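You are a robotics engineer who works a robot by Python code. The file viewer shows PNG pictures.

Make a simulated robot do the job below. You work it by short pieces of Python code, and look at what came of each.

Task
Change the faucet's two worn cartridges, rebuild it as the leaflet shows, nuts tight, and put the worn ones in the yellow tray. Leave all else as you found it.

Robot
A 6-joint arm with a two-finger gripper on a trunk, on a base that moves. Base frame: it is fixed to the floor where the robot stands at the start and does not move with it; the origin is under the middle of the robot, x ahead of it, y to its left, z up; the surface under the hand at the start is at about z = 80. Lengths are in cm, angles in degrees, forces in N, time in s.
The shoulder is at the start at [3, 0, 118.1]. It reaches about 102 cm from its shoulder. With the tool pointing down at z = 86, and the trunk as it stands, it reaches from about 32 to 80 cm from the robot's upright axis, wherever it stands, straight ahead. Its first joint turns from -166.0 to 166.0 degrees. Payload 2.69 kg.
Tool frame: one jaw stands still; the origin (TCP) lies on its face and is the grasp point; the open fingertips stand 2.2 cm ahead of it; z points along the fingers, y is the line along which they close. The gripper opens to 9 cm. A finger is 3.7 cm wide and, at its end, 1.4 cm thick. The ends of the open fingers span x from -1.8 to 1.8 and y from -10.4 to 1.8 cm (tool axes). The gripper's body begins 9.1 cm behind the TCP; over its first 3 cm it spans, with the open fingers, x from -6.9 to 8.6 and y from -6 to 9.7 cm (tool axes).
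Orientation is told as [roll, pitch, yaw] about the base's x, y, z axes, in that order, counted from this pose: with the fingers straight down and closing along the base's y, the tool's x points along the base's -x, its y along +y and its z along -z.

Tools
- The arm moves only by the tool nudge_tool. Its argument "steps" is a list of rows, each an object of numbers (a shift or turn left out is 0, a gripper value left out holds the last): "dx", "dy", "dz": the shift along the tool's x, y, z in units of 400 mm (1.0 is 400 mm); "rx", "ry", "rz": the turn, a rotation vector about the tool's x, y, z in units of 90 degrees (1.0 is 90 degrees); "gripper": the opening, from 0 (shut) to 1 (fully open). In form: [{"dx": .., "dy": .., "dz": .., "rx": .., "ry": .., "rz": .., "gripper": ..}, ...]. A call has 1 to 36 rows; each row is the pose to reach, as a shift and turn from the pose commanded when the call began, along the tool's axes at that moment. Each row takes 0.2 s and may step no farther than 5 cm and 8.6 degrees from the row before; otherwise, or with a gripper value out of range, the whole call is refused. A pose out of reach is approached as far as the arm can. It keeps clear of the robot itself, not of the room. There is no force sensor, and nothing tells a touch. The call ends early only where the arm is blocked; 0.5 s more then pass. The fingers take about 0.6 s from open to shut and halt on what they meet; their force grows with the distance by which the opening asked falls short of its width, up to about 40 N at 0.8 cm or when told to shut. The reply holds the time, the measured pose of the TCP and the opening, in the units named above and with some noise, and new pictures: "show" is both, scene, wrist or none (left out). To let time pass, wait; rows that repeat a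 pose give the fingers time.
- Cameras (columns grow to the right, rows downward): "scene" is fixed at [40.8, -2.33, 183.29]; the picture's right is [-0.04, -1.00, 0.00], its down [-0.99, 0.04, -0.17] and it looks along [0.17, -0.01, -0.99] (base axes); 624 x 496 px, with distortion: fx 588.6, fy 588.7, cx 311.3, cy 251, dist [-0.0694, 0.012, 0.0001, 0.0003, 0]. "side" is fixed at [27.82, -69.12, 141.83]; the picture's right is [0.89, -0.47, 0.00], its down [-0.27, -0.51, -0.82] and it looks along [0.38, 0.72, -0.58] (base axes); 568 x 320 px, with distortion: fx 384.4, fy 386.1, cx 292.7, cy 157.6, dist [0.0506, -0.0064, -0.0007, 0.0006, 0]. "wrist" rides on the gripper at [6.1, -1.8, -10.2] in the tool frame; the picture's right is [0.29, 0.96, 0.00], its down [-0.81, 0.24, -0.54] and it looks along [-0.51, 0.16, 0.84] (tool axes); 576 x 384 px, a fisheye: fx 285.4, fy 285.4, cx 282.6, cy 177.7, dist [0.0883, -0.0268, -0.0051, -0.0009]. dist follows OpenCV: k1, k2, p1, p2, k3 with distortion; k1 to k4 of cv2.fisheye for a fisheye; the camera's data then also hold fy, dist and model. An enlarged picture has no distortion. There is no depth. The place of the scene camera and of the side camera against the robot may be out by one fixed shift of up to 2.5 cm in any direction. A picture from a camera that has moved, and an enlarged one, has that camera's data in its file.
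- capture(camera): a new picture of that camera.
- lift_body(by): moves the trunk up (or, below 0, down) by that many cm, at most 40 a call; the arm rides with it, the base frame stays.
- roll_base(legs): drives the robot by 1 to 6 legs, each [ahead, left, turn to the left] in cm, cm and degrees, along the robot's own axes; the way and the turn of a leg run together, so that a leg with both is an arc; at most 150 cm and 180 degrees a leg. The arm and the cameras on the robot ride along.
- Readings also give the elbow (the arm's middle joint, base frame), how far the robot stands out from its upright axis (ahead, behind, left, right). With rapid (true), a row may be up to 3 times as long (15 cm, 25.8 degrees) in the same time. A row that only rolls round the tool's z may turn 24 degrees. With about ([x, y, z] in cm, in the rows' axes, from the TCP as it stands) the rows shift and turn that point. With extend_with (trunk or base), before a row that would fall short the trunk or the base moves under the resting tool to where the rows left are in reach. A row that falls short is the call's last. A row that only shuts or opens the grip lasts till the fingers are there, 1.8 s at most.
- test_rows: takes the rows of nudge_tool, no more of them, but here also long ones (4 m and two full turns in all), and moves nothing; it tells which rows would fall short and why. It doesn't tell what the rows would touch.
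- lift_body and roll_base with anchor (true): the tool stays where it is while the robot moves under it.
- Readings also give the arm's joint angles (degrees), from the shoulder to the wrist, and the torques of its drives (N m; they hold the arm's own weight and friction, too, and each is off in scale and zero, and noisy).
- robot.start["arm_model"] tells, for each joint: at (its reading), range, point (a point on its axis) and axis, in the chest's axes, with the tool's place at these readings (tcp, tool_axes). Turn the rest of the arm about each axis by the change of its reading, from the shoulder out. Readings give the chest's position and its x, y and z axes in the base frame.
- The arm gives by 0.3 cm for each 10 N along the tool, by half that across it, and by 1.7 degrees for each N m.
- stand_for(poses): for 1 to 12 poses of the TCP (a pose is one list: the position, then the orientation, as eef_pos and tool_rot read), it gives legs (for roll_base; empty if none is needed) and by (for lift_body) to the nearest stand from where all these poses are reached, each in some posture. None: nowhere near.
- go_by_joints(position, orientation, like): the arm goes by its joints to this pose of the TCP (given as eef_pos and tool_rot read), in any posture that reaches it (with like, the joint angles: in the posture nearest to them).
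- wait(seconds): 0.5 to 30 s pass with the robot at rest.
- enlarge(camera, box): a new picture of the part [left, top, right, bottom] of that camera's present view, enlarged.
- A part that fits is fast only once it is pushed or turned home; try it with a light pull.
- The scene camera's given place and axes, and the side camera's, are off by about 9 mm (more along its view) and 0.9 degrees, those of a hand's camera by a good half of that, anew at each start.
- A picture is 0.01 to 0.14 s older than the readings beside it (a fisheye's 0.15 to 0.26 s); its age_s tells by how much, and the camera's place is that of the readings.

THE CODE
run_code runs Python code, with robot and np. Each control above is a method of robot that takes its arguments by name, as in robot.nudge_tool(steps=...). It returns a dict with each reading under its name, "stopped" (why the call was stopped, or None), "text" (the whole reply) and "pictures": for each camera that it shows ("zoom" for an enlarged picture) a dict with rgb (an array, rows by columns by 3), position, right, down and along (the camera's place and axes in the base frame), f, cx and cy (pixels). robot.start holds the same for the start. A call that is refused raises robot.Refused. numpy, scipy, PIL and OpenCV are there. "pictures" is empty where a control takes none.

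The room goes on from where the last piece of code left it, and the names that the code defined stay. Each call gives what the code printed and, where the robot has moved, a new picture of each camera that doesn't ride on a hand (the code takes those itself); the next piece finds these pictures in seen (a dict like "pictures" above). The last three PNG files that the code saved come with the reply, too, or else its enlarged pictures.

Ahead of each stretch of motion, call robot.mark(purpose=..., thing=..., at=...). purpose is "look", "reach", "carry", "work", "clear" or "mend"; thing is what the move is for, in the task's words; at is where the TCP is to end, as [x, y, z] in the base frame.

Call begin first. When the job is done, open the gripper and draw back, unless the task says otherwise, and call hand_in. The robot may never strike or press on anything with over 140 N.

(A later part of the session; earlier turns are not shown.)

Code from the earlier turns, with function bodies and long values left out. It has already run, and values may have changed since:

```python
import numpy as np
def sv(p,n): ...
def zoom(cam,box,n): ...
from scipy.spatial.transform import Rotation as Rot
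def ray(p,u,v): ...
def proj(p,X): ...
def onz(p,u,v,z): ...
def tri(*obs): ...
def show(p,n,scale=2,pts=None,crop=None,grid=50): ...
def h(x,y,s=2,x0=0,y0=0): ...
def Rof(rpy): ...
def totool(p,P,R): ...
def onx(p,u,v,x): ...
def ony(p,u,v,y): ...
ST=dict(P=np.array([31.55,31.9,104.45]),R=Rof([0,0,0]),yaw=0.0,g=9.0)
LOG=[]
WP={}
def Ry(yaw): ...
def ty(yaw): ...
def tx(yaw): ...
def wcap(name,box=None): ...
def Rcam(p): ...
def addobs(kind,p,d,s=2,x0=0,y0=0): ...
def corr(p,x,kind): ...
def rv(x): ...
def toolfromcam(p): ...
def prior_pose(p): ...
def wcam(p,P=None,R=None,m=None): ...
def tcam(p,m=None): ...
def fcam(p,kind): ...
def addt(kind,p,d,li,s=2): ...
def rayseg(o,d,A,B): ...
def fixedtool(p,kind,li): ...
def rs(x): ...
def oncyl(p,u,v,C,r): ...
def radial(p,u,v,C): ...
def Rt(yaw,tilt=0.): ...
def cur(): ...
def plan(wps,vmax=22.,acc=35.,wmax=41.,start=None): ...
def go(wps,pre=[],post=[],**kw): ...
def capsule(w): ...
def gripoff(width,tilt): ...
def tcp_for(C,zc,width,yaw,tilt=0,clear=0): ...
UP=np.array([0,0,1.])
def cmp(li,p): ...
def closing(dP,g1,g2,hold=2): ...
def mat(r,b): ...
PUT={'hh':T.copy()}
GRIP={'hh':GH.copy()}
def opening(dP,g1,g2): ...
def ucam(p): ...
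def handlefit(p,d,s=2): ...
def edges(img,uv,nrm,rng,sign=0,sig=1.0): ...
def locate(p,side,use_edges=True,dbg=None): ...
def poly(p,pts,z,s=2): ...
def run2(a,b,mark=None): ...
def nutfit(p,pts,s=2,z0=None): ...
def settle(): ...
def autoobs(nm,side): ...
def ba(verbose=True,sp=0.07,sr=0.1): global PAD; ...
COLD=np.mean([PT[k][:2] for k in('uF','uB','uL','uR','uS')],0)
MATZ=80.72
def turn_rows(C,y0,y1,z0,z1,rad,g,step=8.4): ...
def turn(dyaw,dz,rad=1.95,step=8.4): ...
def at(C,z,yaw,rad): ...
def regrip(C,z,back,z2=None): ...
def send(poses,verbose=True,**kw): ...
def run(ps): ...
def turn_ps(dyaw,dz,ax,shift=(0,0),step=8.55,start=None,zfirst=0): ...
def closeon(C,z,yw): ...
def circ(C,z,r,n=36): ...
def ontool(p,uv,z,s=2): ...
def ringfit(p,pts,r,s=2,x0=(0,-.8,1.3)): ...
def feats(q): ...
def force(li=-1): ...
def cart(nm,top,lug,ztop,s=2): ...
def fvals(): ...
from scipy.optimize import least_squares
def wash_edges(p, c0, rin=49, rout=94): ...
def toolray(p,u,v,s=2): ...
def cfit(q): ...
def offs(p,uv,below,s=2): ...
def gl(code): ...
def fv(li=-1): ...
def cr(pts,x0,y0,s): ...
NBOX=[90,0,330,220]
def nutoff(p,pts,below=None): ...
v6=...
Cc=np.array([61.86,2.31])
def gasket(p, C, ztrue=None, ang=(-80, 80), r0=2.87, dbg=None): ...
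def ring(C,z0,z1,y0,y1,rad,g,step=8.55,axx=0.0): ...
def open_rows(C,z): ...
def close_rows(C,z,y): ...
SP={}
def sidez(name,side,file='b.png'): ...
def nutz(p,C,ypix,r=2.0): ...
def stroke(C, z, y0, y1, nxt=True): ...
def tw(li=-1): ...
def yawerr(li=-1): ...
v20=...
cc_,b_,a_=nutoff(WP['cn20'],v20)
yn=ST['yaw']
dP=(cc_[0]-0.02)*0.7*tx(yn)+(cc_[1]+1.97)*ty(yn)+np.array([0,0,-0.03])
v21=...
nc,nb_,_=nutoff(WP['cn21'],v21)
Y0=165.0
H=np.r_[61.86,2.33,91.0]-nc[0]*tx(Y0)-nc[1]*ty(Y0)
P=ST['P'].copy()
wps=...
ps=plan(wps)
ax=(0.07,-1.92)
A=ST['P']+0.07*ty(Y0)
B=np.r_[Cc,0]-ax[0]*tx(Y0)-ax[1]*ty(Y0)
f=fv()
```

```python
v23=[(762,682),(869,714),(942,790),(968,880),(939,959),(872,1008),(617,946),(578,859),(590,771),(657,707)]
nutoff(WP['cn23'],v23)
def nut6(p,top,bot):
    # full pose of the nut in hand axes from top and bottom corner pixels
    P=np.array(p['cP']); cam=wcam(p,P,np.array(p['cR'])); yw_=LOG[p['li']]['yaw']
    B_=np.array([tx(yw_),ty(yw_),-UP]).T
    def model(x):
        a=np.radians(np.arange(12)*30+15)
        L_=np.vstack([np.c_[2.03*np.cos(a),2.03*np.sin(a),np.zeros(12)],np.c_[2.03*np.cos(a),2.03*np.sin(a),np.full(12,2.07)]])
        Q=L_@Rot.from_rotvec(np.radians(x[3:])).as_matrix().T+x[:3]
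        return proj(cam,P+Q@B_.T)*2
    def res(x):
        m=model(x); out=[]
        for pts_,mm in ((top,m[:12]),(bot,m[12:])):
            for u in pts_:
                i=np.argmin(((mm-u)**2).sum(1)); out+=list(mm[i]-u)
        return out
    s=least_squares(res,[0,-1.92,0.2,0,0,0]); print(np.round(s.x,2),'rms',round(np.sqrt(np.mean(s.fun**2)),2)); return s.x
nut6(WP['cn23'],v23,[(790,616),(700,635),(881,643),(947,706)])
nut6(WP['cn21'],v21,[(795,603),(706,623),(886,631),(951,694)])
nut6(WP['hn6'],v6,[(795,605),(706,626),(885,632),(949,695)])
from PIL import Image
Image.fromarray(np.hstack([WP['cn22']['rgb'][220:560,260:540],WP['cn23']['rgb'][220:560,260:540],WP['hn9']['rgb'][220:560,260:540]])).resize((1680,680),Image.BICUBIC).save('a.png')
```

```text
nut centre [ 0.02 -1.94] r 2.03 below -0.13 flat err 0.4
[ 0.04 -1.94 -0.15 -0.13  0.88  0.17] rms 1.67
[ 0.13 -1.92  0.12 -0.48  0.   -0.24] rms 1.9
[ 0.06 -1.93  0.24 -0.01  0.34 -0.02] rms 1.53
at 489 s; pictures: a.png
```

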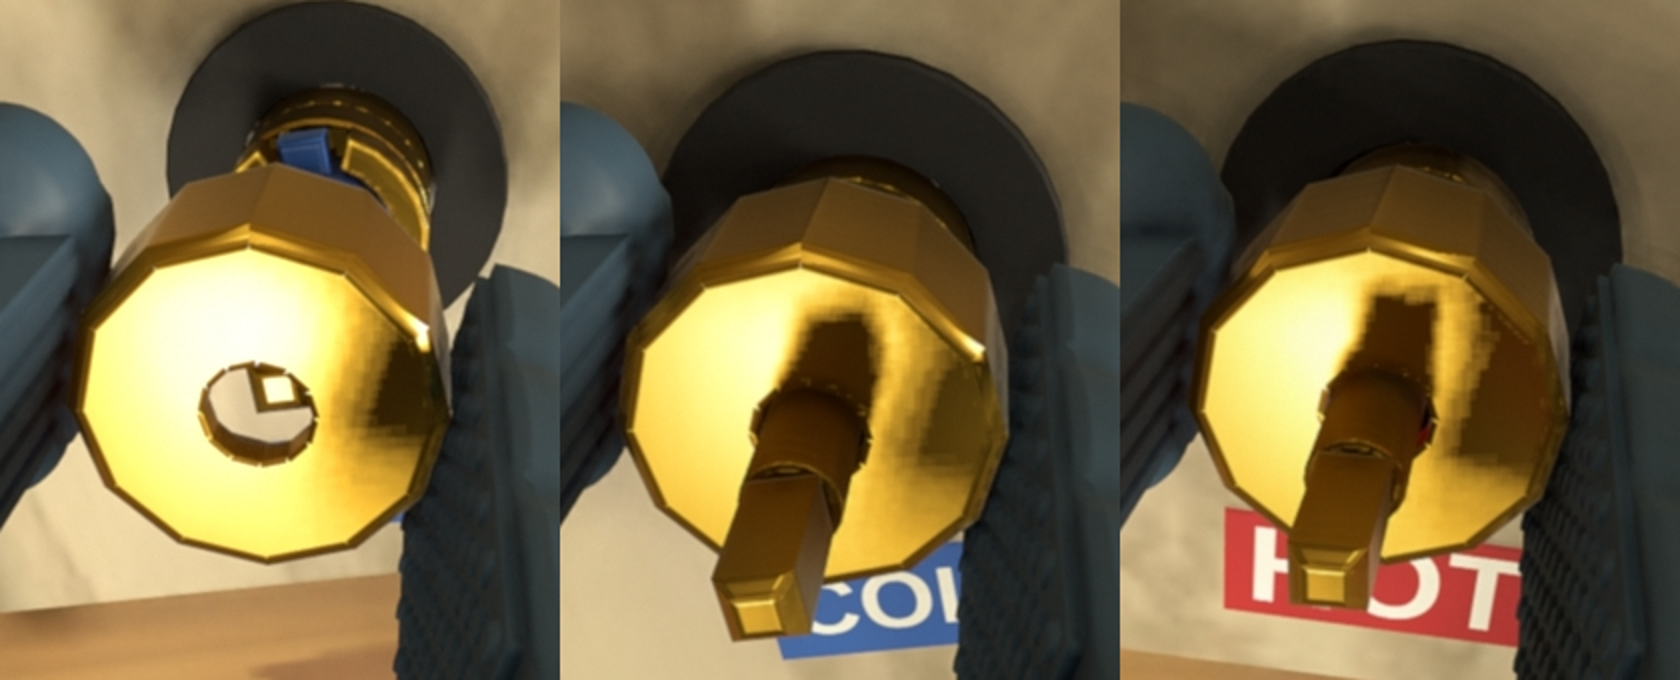

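```python
ax=(0.04,-1.94)
A=ST['P'].copy()
robot.mark(purpose='work',thing='nut',at=[61.6,4.25,86.8])
run([(np.r_[A[:2],z],Y0,0,2.8) for z in (87.05,86.9,86.88)])
print(force()); f=fv()
if f[1]<12:
    cen=A[:2]+(ax[0]*tx(Y0)+ax[1]*ty(Y0))[:2]; print(cen)
    ps=turn_ps(-154,-0.08,ax,shift=tuple(Cc-cen))
    run(ps+[ps[-1]])
    print(force())
wcap('cn24',NBOX)
locate(WP['cn24'],'cold')
show(WP['cn24'],'a.png',2)
sidez('c0b','cold')
```

```text
[140] t 490.0 rows 3 stopped None | cmd [61.26  0.46 86.88] 165.0 0 | err [ 0.22 -0.08  0.14] [0. 0. 0.] w 3.9
   q [-0.4, 52.1, 0.0, 95.1, 0.2, 32.7, -164.8] tau [0.23, -27.65, -1.03, -3.77, 0.01, 0.46, -0.04] chest [0.43, 0.13, 118.64]
F out 2.5 up 5.1 left -0.9 N, twist -0.04 Nm
[61.8   2.32]
[141] t 494.4 rows 21 stopped None | cmd [61.53  4.22 86.8 ] 11.0 0.0 | err [-0.07 -0.02  0.19] [-0.08 -0.12  0.1 ] w 3.9
   q [-4.2, 52.5, 0.0, 94.5, -0.1, 32.8, -6.9] tau [2.46, -26.25, -0.98, -5.89, -0.42, -0.28, 0.06] chest [0.35, 0.01, 118.67]
F out -1.1 up 8.1 left 2.7 N, twist 0.06 Nm
locate[141] n=62 med=0.07 true-cmd [-0.11 -0.02  0.03] [-0.09 -0.08  2.92] axis in tool [-0.07 -1.94] z 86.83
at 494 s; pictures: scene, side, a.png, b.png
```

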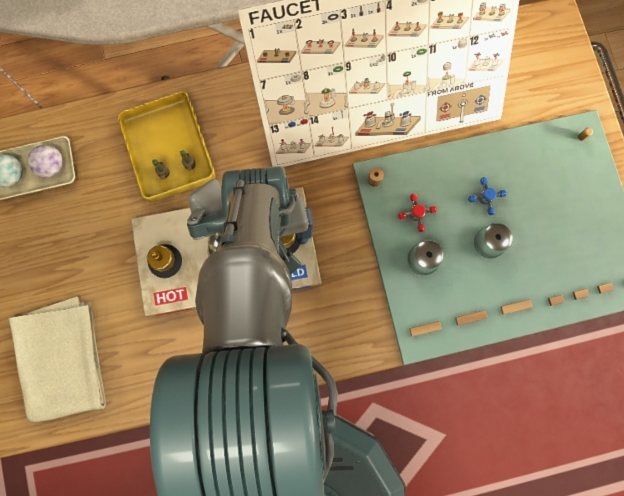

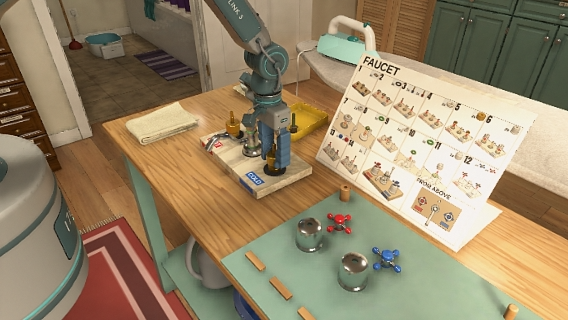

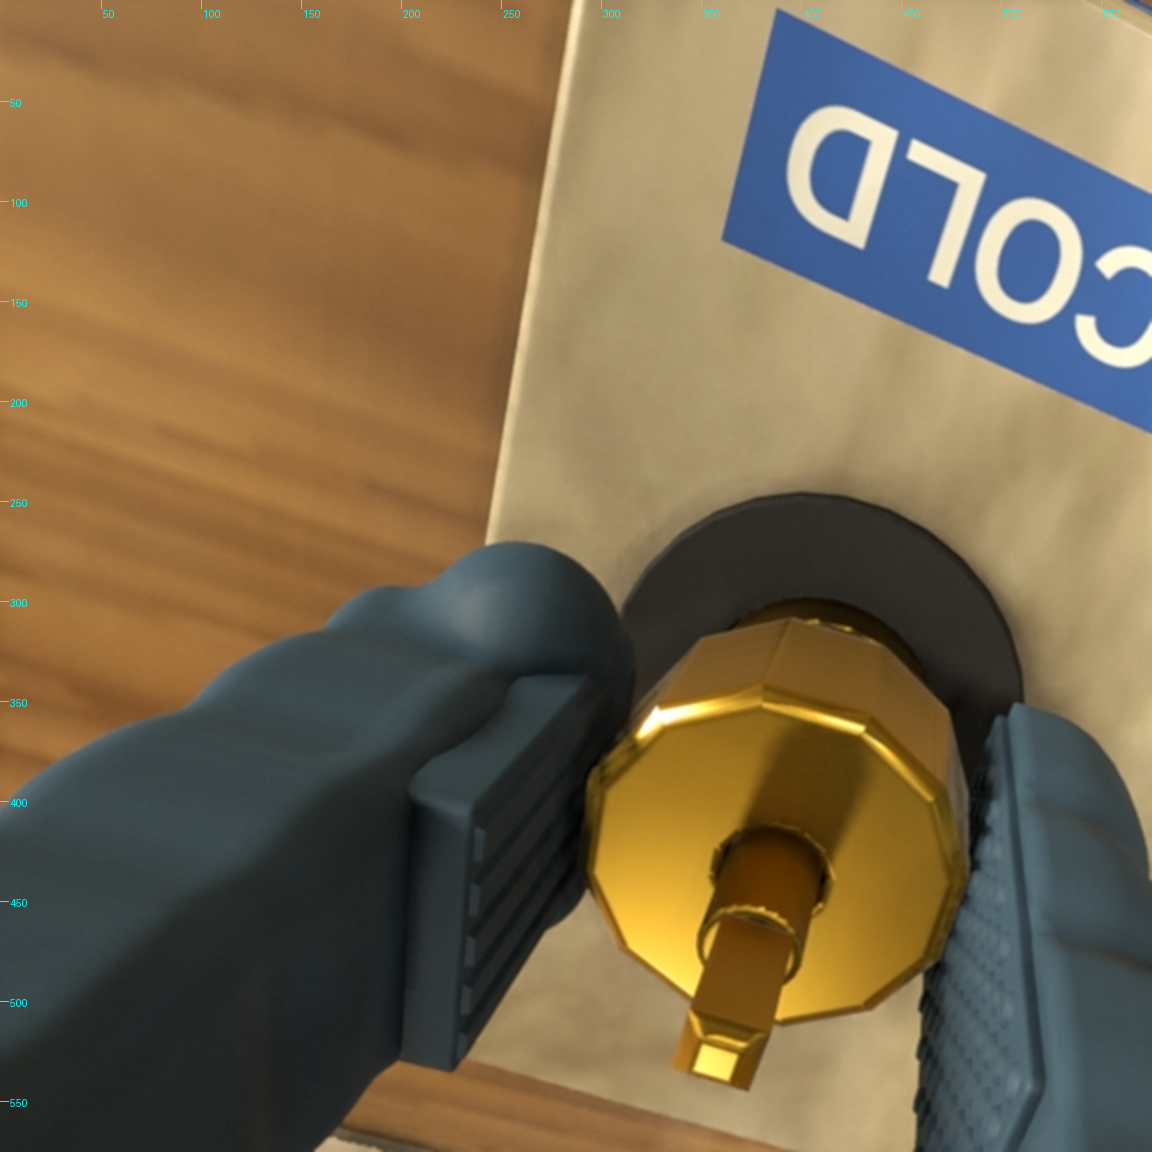

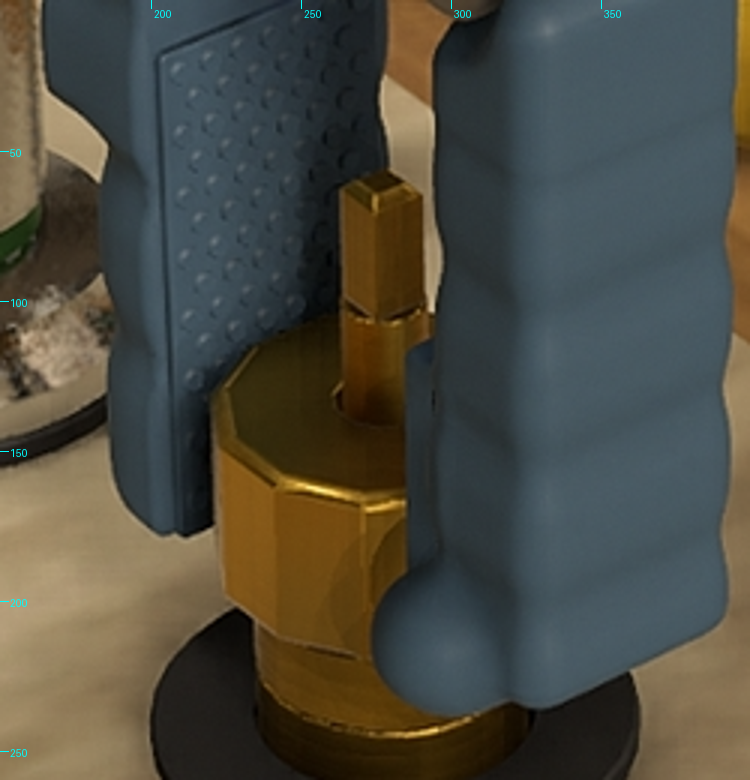

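```python
ps=turn_ps(-175,0.0,ax)
run(ps); print(force())
run(open_rows(Cc,87.0))
sidez('c1','cold','a.png')
z=stroke(Cc,87.25,136,-164)
sidez('c2','cold','b.png')
```

```text
[142] t 499.2 rows 22 stopped None | cmd [62.36  0.43 86.8 ] -164.0 0.0 | err [ 0.11 -0.07 -0.04] [ 0.04  0.22 -0.  ] w 3.9
   q [-0.4, 53.3, 0.0, 92.7, 0.2, 33.9, 164.2] tau [0.71, -28.88, -0.93, -6.4, 0.09, -0.37, 0.06] chest [0.4, -0.02, 118.57]
F out -1.2 up 4.9 left -0.1 N, twist 0.06 Nm
[143] t 500.2 rows 3 stopped None | cmd [62.53 -0.02 87.  ] -164.0 0 | err [-0.04 -0.13 -0.24] [ 0.11  0.34 -0.  ] w 4.96
   q [0.1, 53.5, 0.0, 92.4, 0.2, 34.1, 163.7] tau [0.91, -31.85, -1.19, -6.59, 0.03, -0.16, 0.05] chest [0.49, 0.04, 118.56]
[144] t 507.8 rows 36 stopped None | cmd [60.18  0.57 87.25] 136.0 0 | err [ 0.1  -0.13 -0.24] [-0.    0.14  0.3 ] w 4.96
   q [-0.5, 51.0, 0.0, 97.8, 0.0, 31.1, -135.9] tau [0.56, -30.96, -0.87, -6.2, -0.05, -0.17, 0.01] chest [0.48, 0.05, 118.56]
[145] t 509.1 rows 4 stopped None | cmd [60.51  0.91 87.25] 136 0 | err [ 0.15 -0.04 -0.09] [-0.07  0.07  0.3 ] w 3.89
   q [-0.8, 51.2, 0.0, 97.0, -0.1, 31.7, -135.4] tau [2.01, -29.6, -1.02, -5.28, -0.51, 0.38, 0.04] chest [0.36, 0.1, 118.54]
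[146] t 516.7 rows 36 stopped None | cmd [62.37  0.44 87.09] -164.0 0 | err [ 0.09  0.01 -0.05] [-0.07 -0.12 -0.1 ] w 3.89
   q [-0.4, 52.9, 0.0, 93.0, -0.1, 33.7, 164.8] tau [3.5, -30.34, -1.04, -4.69, -0.9, 0.52, -0.09] chest [0.37, 0.11, 118.54]
F out 2.8 up 1.2 left 4.3 N, twist -0.09 Nm
[147] t 517.6 rows 3 stopped None | cmd [62.53 -0.02 87.12] -164.0 0 | err [ 0.08 -0.1  -0.19] [-0.1  -0.03 -0.1 ] w 5.02
   q [0.1, 53.2, 0.0, 92.6, -0.2, 34.0, 164.2] tau [0.7, -31.35, -1.16, -7.26, 0.02, 0.01, 0.02] chest [0.44, -0.04, 118.62]
at 518 s; pictures: scene, side, a.png, b.png
```

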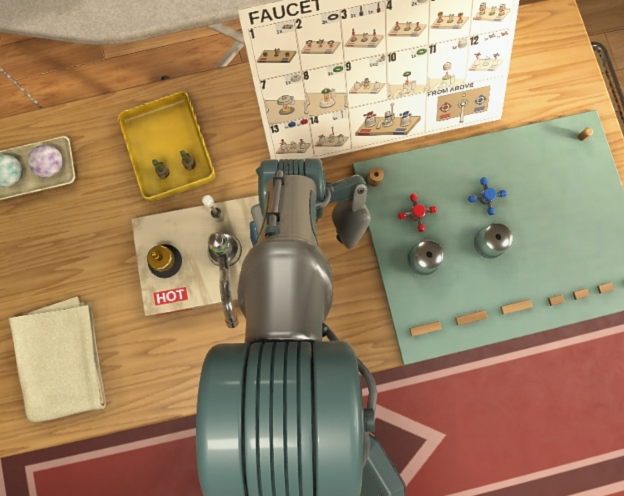

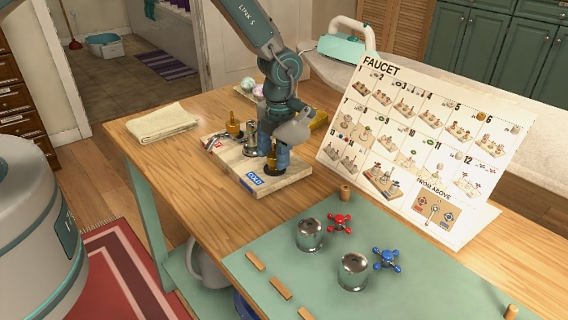

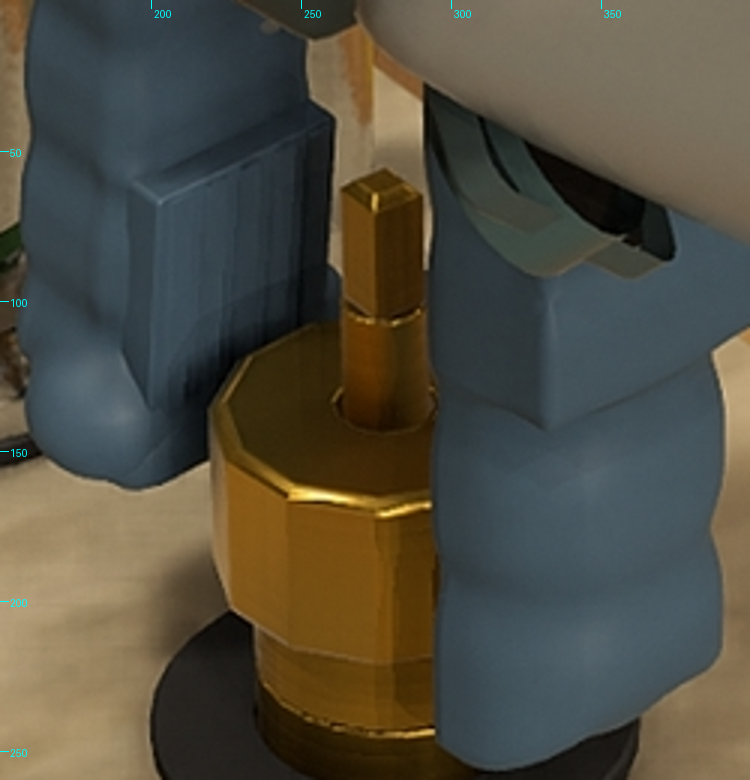

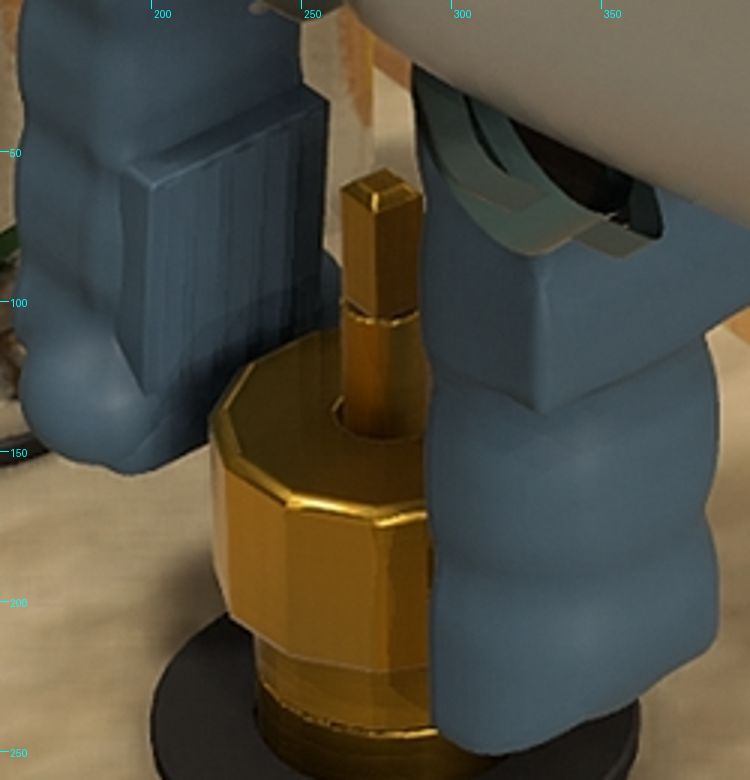

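```python
print(nutz(SP['c1'],COLD,662),nutz(SP['c2'],COLD,670.5),nutz(SP['c2'],COLD,695))
Cc2=Cc+np.array([-0.02,0.04])
z=stroke(Cc2,z,136,-164)
sidez('c3','cold','a.png')
if abs(tw(-2))<0.4:
    z=stroke(Cc2,z,136,-164)
    sidez('c4','cold','b.png')
print(z)
```

```text
84.845 84.725 84.376
[148] t 525.4 rows 36 stopped None | cmd [60.16  0.61 87.12] 136.0 0 | err [ 0.04  0.08 -0.17] [0.07 0.07 0.1 ] w 5.02
   q [-0.5, 51.3, 0.0, 97.4, 0.0, 31.4, -135.7] tau [1.22, -31.43, -0.68, -6.39, 0.03, -0.11, -0.03] chest [0.43, -0.02, 118.62]
[149] t 526.5 rows 4 stopped None | cmd [60.49  0.95 87.12] 136 0 | err [ 0.15 -0.02 -0.17] [0.06 0.35 0.2 ] w 3.87
   q [-0.8, 51.6, 0.0, 96.6, 0.0, 32.0, -135.4] tau [1.34, -31.8, -0.85, -7.79, -0.06, -0.43, 0.02] chest [0.41, -0.02, 118.62]
[150] t 534.1 rows 36 stopped None | cmd [62.35  0.48 86.97] -164.0 0 | err [ 0.1  -0.05 -0.19] [-0.04 -0.22 -0.4 ] w 3.87
   q [-0.4, 53.1, 0.0, 93.1, 0.2, 33.4, 164.7] tau [1.29, -31.64, -0.88, -4.93, -0.45, 0.59, -0.36] chest [0.55, 0.06, 118.55]
F out 3.1 up -1.0 left 0.8 N, twist -0.36 Nm
[151] t 535.0 rows 3 stopped None | cmd [62.51  0.02 87.  ] -164.0 0 | err [ 0.04 -0.1  -0.17] [ 0.05 -0.19 -0.3 ] w 4.99
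   q [0.1, 53.2, 0.0, 92.8, 0.3, 33.7, 163.9] tau [0.79, -30.81, -0.99, -7.27, 0.14, 0.03, -0.05] chest [0.5, -0.04, 118.58]
[152] t 542.6 rows 36 stopped None | cmd [60.16  0.61 87.  ] 136.0 0 | err [ 0.05 -0.07 -0.16] [-0.08  0.35  0.  ] w 4.99
   q [-0.6, 51.3, 0.0, 97.5, -0.3, 31.2, -135.2] tau [0.53, -30.65, -0.71, -6.06, -0.09, -0.12, 0.03] chest [0.49, -0.03, 118.58]
[153] t 544.0 rows 4 stopped None | cmd [60.49  0.95 87.  ] 136 0 | err [ 0.05 -0.02 -0.32] [-0.21  0.07 -0.1 ] w 3.87
   q [-1.0, 51.6, 0.0, 97.0, -0.4, 31.4, -134.6] tau [1.04, -29.36, -0.97, -5.43, -0.34, 0.17, 0.15] chest [0.49, -0.01, 118.58]
[154] t 551.6 rows 36 stopped None | cmd [62.35  0.48 86.84] -164.0 0 | err [ 0.04 -0.11 -0.16] [ 0.05 -0.19 -0.2 ] w 3.87
   q [-0.3, 53.3, 0.0, 93.0, 0.4, 33.3, 164.1] tau [2.24, -30.49, -1.11, -5.47, -0.54, 0.17, 0.15] chest [0.5, 0.01, 118.58]
F out 1.3 up 1.6 left 2.3 N, twist 0.15 Nm
[155] t 552.5 rows 3 stopped None | cmd [62.51  0.02 86.88] -164.0 0 | err [-0.03 -0.2  -0.22] [ 0.12 -0.07 -0.2 ] w 5.0
   q [0.2, 53.4, 0.0, 92.7, 0.4, 33.7, 163.7] tau [0.77, -32.0, -1.14, -7.15, 0.1, 0.02, -0.05] chest [0.5, -0.04, 118.58]
86.875
at 553 s; pictures: scene, side, a.png, b.png
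```

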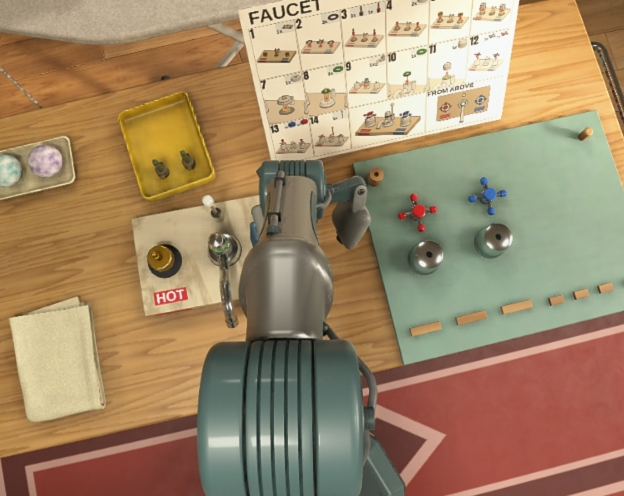

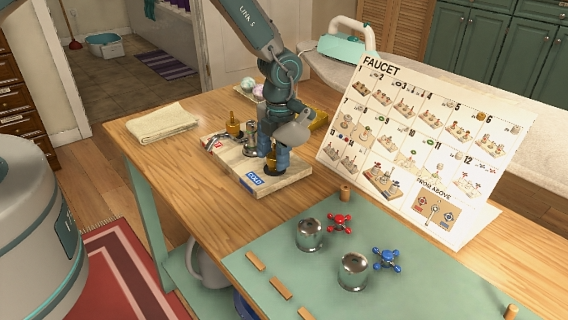

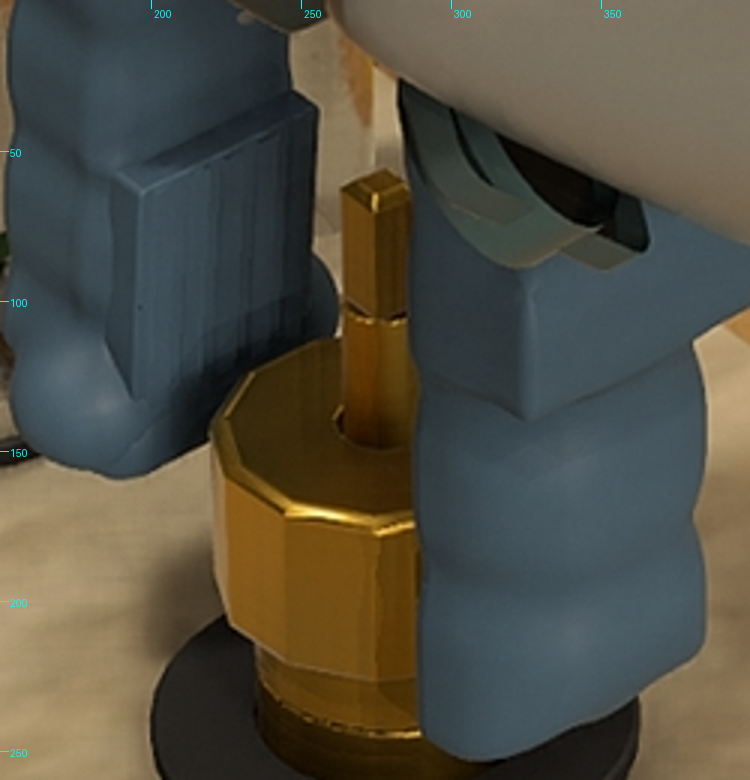

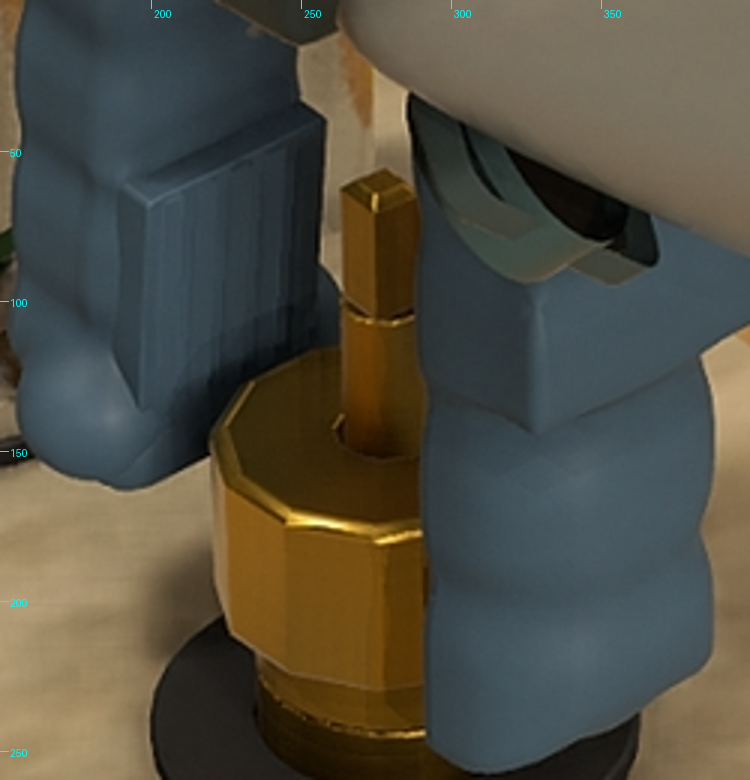

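```python
z=86.88
run(ring(Cc2,z,z,-164,106,2.42,5.0))
run(close_rows(Cc2,z,106))
y=-98.0
run(ring(Cc2,z,z-0.1,106,y,1.94,2.8,axx=0.03)); z-=0.1
print(force())
while tw()<1.0 and yawerr()<1.8 and y>-156 and LOG[-1]['r']['width']<3.94:
    st=8 if tw()>0.45 else 15
    st=min(st,y+164)
    run(ring(Cc2,z,z-0.004,y,y-st,1.94,2.8,step=st/2+0.01,axx=0.03)); y-=st; z-=0.004
    print(y,force(),round(yawerr(),2))
wcap('cn25',NBOX)
show(WP['cn25'],'a.png',2)
sidez('c5','cold','b.png')
```

```text
[156] t 559.3 rows 32 stopped None | cmd [59.51  1.68 86.88] 106.0 0 | err [ 0.22 -0.06 -0.25] [0.26 0.18 0.1 ] w 5.0
   q [-1.5, 51.0, 0.0, 98.8, 0.6, 30.0, -105.1] tau [0.61, -29.77, -0.88, -6.32, -0.09, -0.06, 0.08] chest [0.48, -0.02, 118.58]
[157] t 560.7 rows 4 stopped None | cmd [59.98  1.82 86.88] 106 0 | err [-0.01 -0.13 -0.22] [-0.06  0.19 -0.  ] w 3.88
   q [-1.8, 51.4, 0.0, 97.7, -0.1, 31.0, -104.2] tau [0.8, -32.01, -1.11, -7.74, -0.27, -0.82, 0.24] chest [0.45, -0.01, 118.58]
[158] t 565.9 rows 24 stopped None | cmd [63.76  2.05 86.78] -98.0 0 | err [ 0.12  0.01 -0.18] [ 0.33  0.16 -0.2 ] w 3.88
   q [-1.8, 54.7, 0.0, 89.6, 0.4, 35.4, 99.6] tau [2.86, -32.57, -0.92, -6.33, -0.45, 0.13, -0.26] chest [0.5, 0.16, 118.54]
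F out 1.2 up -0.7 left 3.2 N, twist -0.26 Nm
[159] t 566.6 rows 2 stopped None | cmd [63.61  1.56 86.78] -113.0 0 | err [ 0.07 -0.08 -0.16] [0.13 0.05 0.2 ] w 3.88
   q [-1.3, 54.5, 0.0, 90.0, 0.5, 35.2, 113.8] tau [2.87, -32.3, -0.82, -6.83, -0.65, 0.42, 0.26] chest [0.51, 0.16, 118.55]
-113.0 F out 1.9 up -1.9 left 3.2 N, twist 0.26 Nm 0.2
[160] t 567.4 rows 2 stopped None | cmd [63.35  1.13 86.77] -128.0 0 | err [ 0.09  0.14 -0.21] [0.2 0.1 1. ] w 3.88
   q [-0.9, 54.4, 0.0, 90.5, 0.4, 35.0, 127.6] tau [4.5, -32.2, -0.94, -5.63, -0.34, 0.49, 1.0] chest [0.51, 0.19, 118.55]
-128.0 F out 2.6 up -1.1 left 5.8 N, twist 1.00 Nm 1.0
at 567 s; pictures: scene, side, a.png, b.png
```

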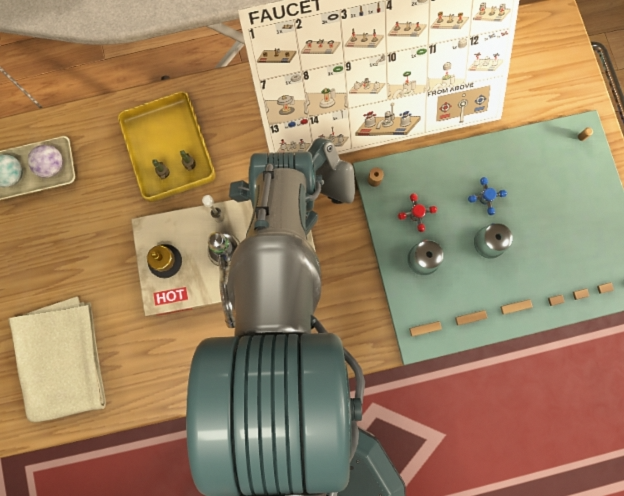

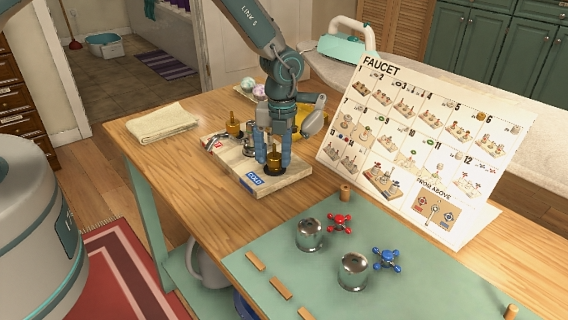

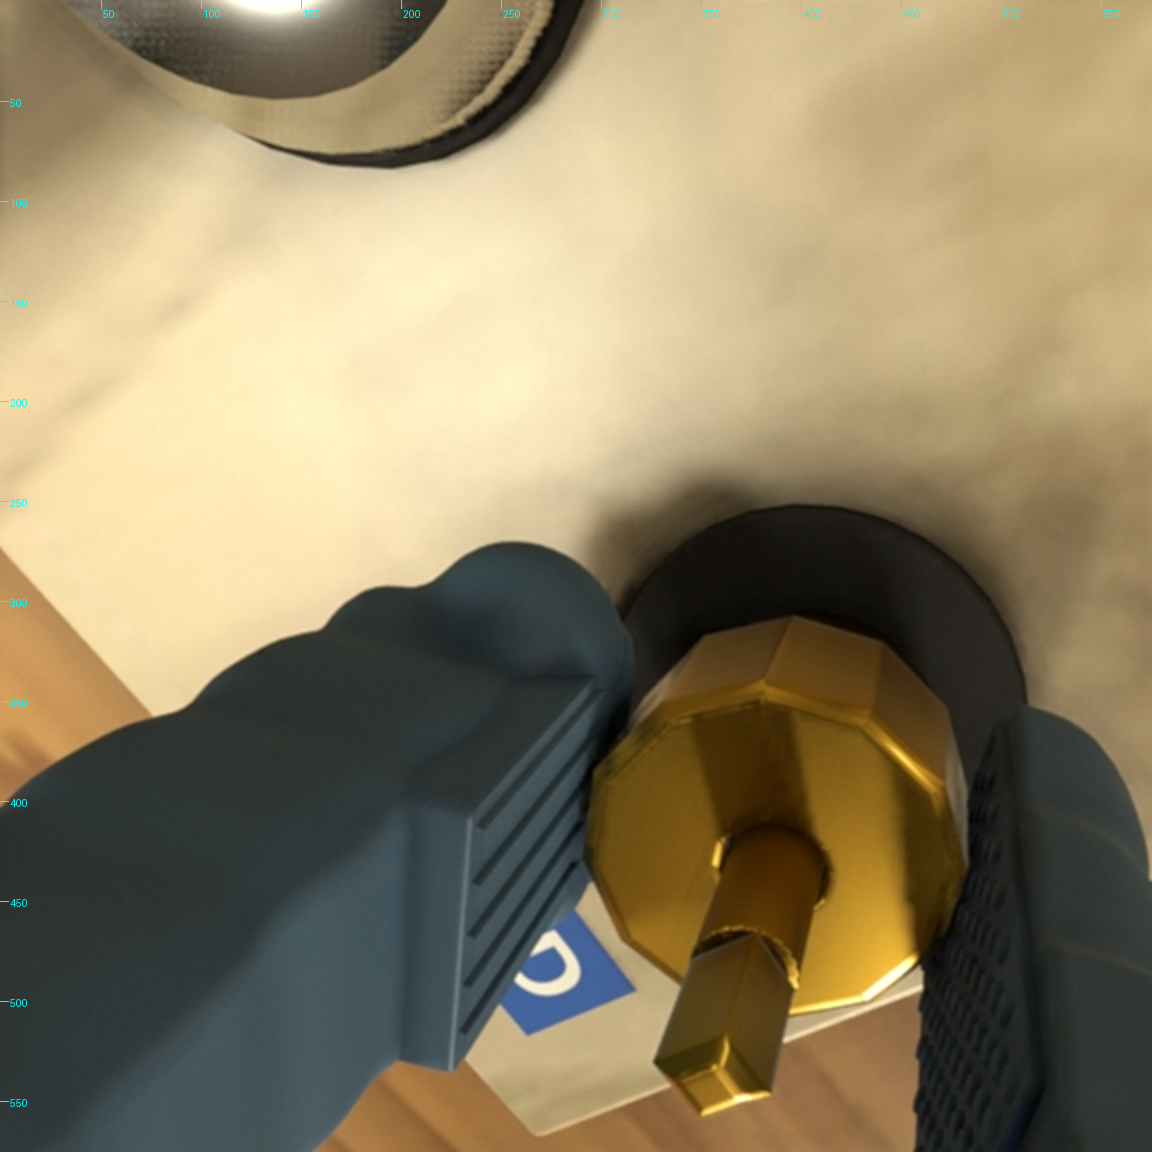

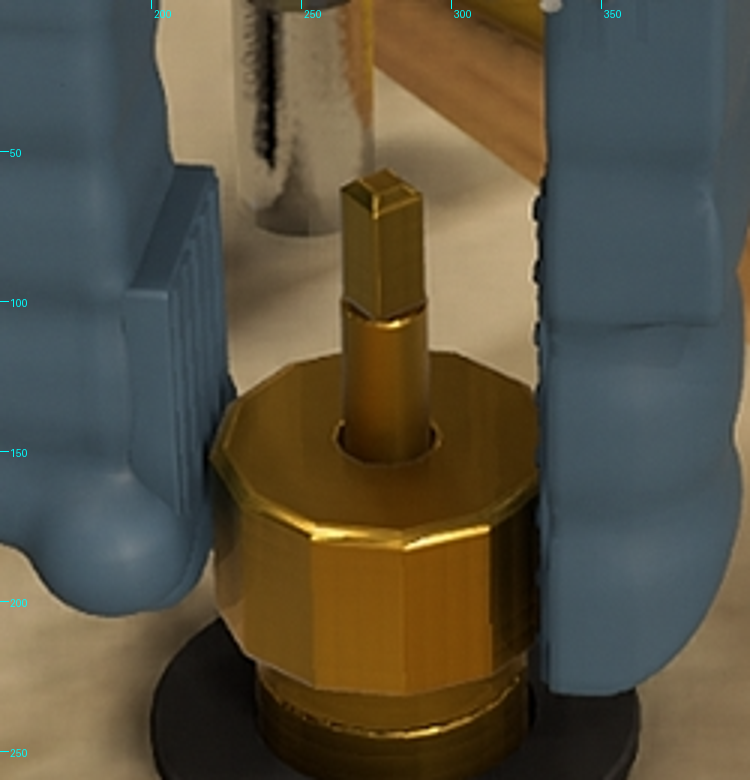

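```python
r_=ring(Cc2,z,z,y,y-7,1.94,2.8,step=3.6,axx=0.03)
run(r_+[r_[-1]]); y-=7
print(y,force(),round(yawerr(),2))
wcap('cn26',NBOX)
show(WP['cn26'],'a.png',2)
sidez('c6','cold','b.png')
pzc=robot.enlarge(camera='scene',box=[400,215,525,290])['pictures']['zoom']
c=fcam(pzc,'scene')
CV={k_:(PUT[k_]-0.1*tx(9.1)-2.6*ty(9.1))[:2] for k_ in ('cc','hc')}
print(CV)
pts=np.vstack([proj(c,circ(CV[k_],MATZ,3.0,24)) for k_ in CV])
show(pzc,'c.png',2,pts=pts)
```

```text
[161] t 568.2 rows 3 stopped None | cmd [63.19  0.96 86.77] -135.0 0 | err [-0.01 -0.13 -0.04] [-0.07  0.07  1.1 ] w 3.94
   q [-0.8, 54.1, 0.0, 91.1, 0.1, 34.5, 134.6] tau [2.5, -31.59, -1.06, -4.79, 0.41, 0.79, 1.13] chest [0.53, 0.13, 118.55]
-135.0 F out 3.8 up -0.9 left 2.7 N, twist 1.13 Nm 1.1
{'cc': array([ 60.61, -33.04]), 'hc': array([ 58.15, -21.29])}
at 568 s; pictures: scene, side, a.png, b.png, c.png
```

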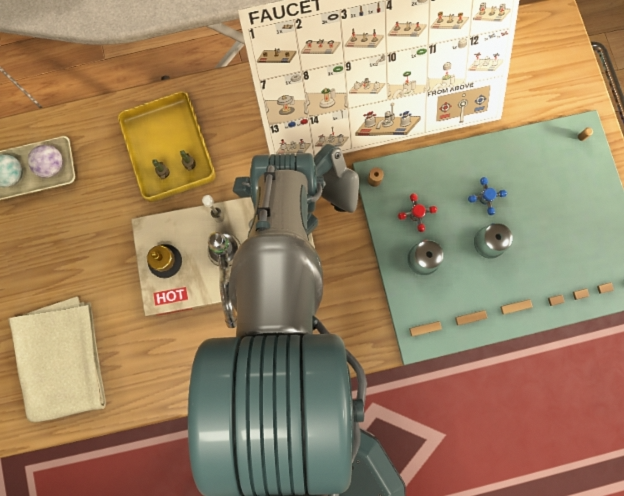

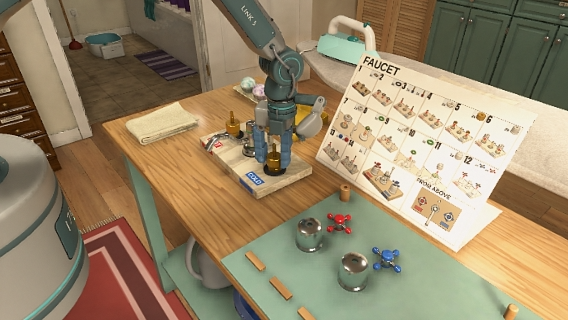

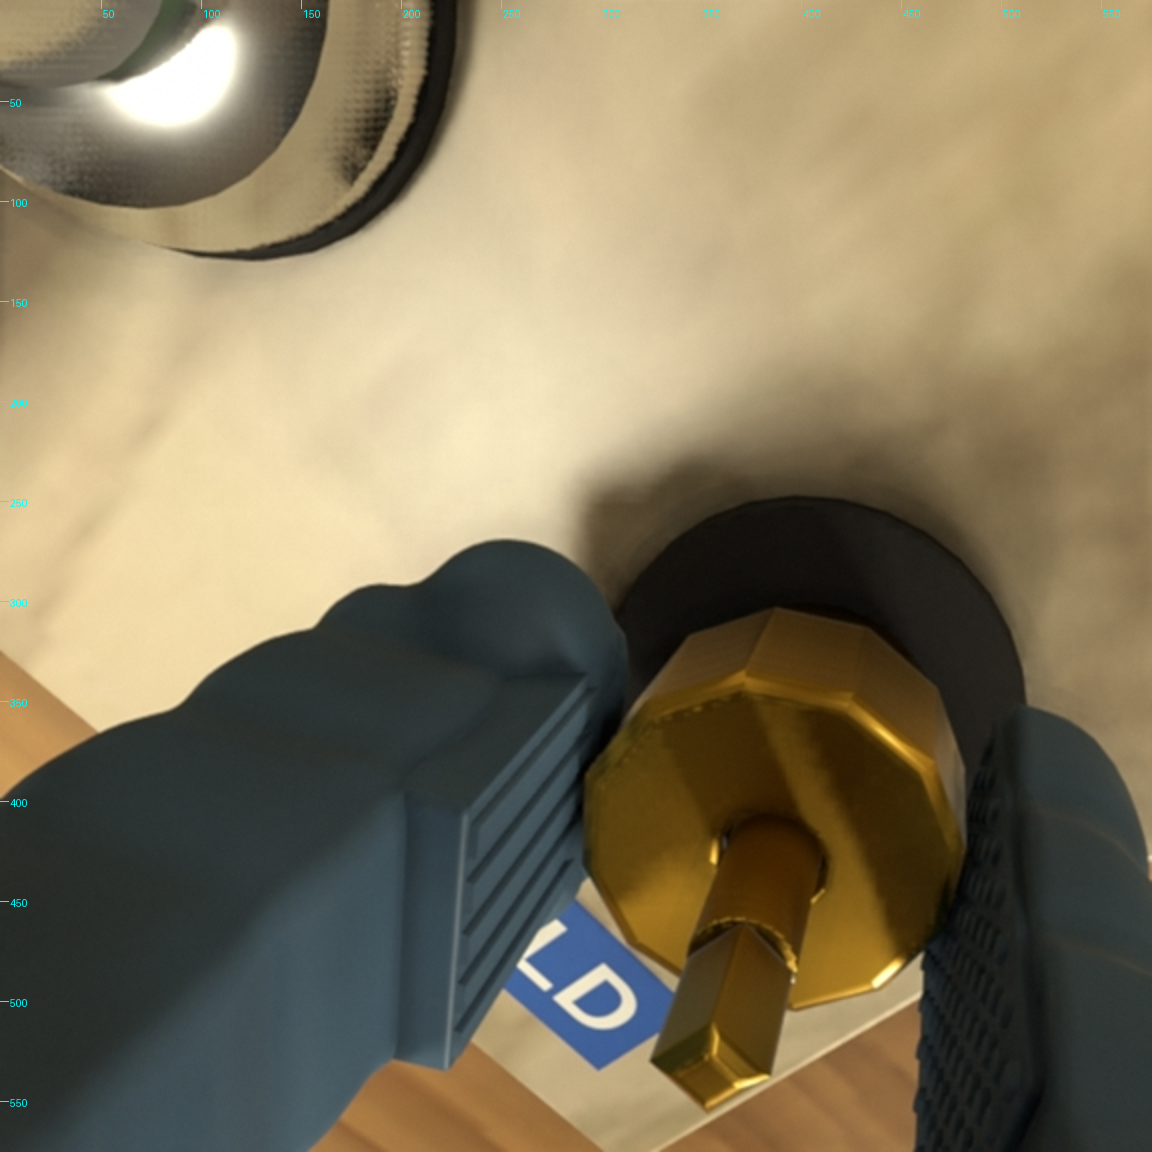

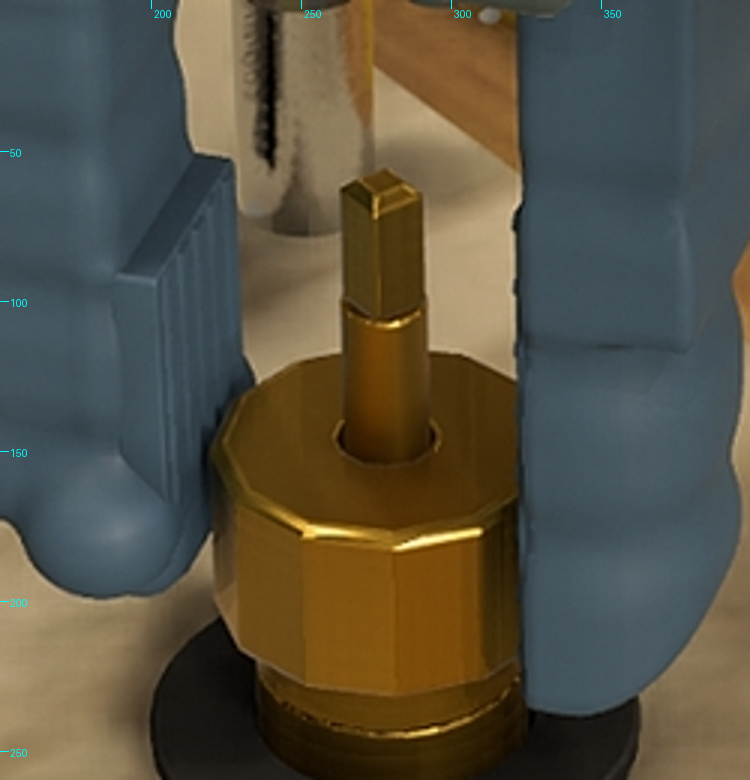

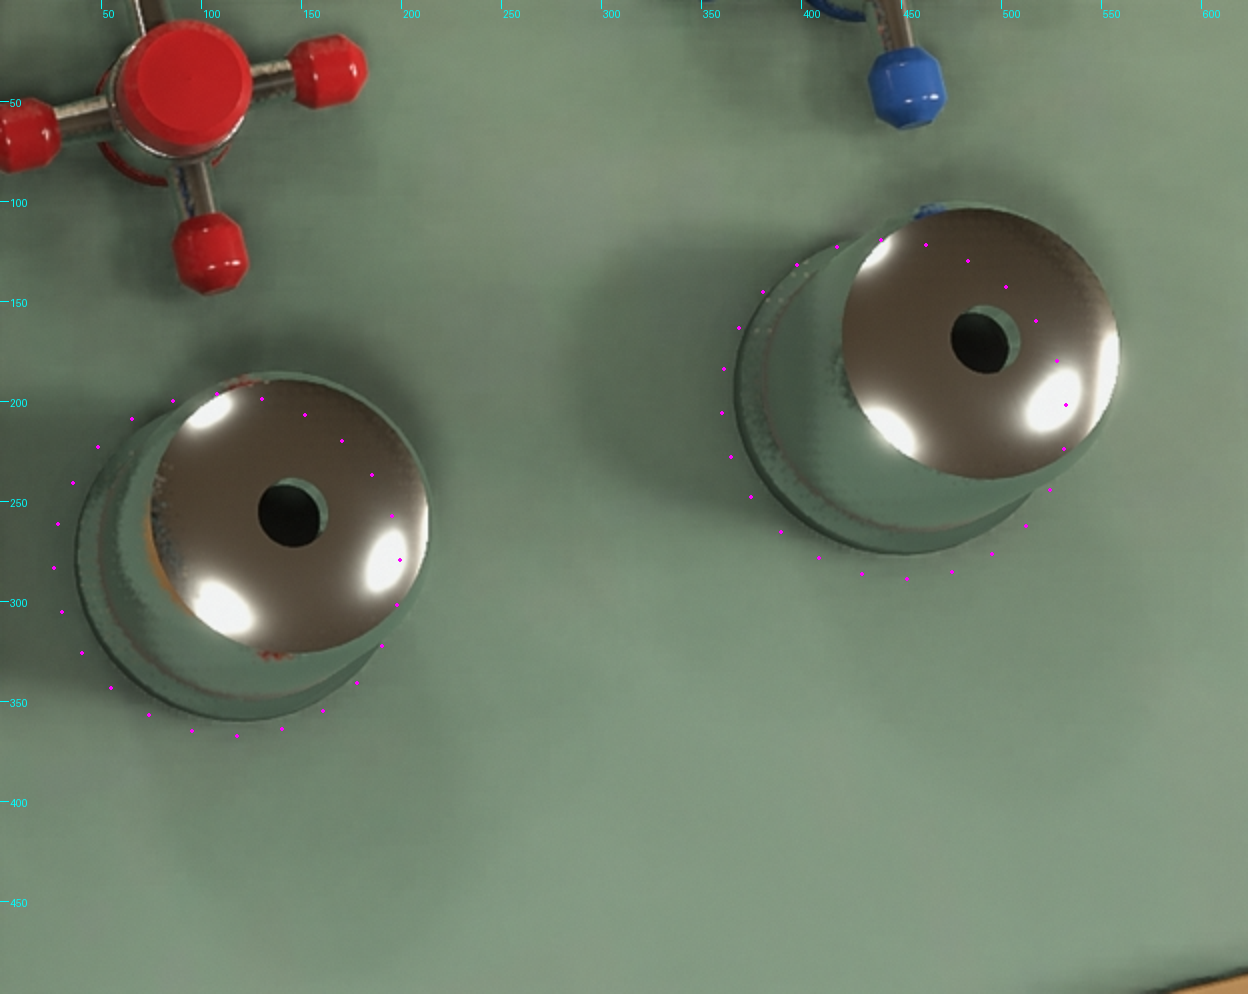

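```python
base={'hc':[(75,560),(90,630),(150,695),(243,721),(330,697),(380,648),(100,470),(165,415)],'cc':[(734,385),(750,460),(810,525),(900,555),(985,533),(1030,495),(760,300),(830,247)]}
holes={'hc':(293,513),'cc':(985,339)}
for k_ in base:
    q=np.array([onz(c,u/2,v/2,MATZ+0.05)[:2] for u,v in base[k_]]); cc_,rr_=cfit(q)
    print(k_,cc_,rr_,[ (zt,np.round(onz(c,holes[k_][0]/2,holes[k_][1]/2,zt)[:2],2)) for zt in (85.5,86,86.5)])
    CV[k_]=cc_
for i in range(8,16):
    L=LOG[i]; print(i,np.round(L['P'],2),round(L['yaw'],1),L['tilt'],L['g'],L['r']['width'],force(i))
show(WP['cc2'],'a.png',2); show(WP['hc2'],'b.png',2); show(WP['hc1'],'c.png',2)
for nm in ('cc1','cc2','hc1','hc2'):
    try: locate(WP[nm],'cold' if nm[0]=='c' else 'hot')
    except Exception as ex: print(nm,ex)
```

```text
hc [ 58.18 -21.49] 2.8293516312401996 [(85.5, array([ 58.2 , -21.52])), (86, array([ 58.12, -21.42])), (86.5, array([ 58.03, -21.32]))]
cc [ 60.83 -33.1 ] 2.828242118161865 [(85.5, array([ 60.85, -33.17])), (86, array([ 60.75, -33.  ])), (86.5, array([ 60.65, -32.84]))]
8 [61.12  5.29 91.12] 9.1 7.0 5.7 6.58 F out -0.3 up 1.4 left 2.8 N, twist 0.06 Nm
9 [ 68.15 -29.65  83.19] 9.1 7.0 5.7 6.58 F out -0.4 up 5.2 left -0.5 N, twist -0.09 Nm
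10 [61.14  5.15 87.08] 9.1 0.0 6.6 6.58 F out -0.1 up -0.5 left -0.3 N, twist 0.03 Nm
11 [61.32  4.7  87.08] 9.1 0.0 4.0 5.22 F out -2.2 up 2.3 left 2.2 N, twist -0.02 Nm
12 [ 60.1  -30.49  84.82] 9.1 0.0 4.0 5.22 F out -1.4 up 7.3 left -0.2 N, twist 0.09 Nm
13 [57.98 25.29 87.06] 9.1 0.0 6.7 6.72 F out -0.5 up 1.0 left -0.4 N, twist 0.04 Nm
14 [58.09 24.96 87.06] 9.1 0.0 4.2 5.27 F out -0.5 up -0.3 left -0.3 N, twist -0.02 Nm
15 [ 57.64 -18.74  84.9 ] 9.1 0.0 4.2 5.27 F out 0.5 up -0.6 left -0.9 N, twist 0.07 Nm
locate[10] n=88 med=0.23 true-cmd [ 0.1  -0.05  0.17] [-0.13  0.17 -0.2 ] axis in tool [-0.16 -2.85] z 87.25
locate[11] n=85 med=0.21 true-cmd [-0.01  0.07 -0.16] [-0.16  0.29 -0.1 ] axis in tool [-0.16 -2.51] z 86.92
locate[13] n=88 med=0.20 true-cmd [-0.  -0.1  0.2] [-0.14  0.18 -0.08] axis in tool [-0.12 -2.9 ] z 87.25
locate[14] n=87 med=0.22 true-cmd [-0.02 -0.01 -0.15] [-0.2   0.24 -0.03] axis in tool [-0.06 -2.64] z 86.91
at 568 s; pictures: a.png, b.png, c.png
```

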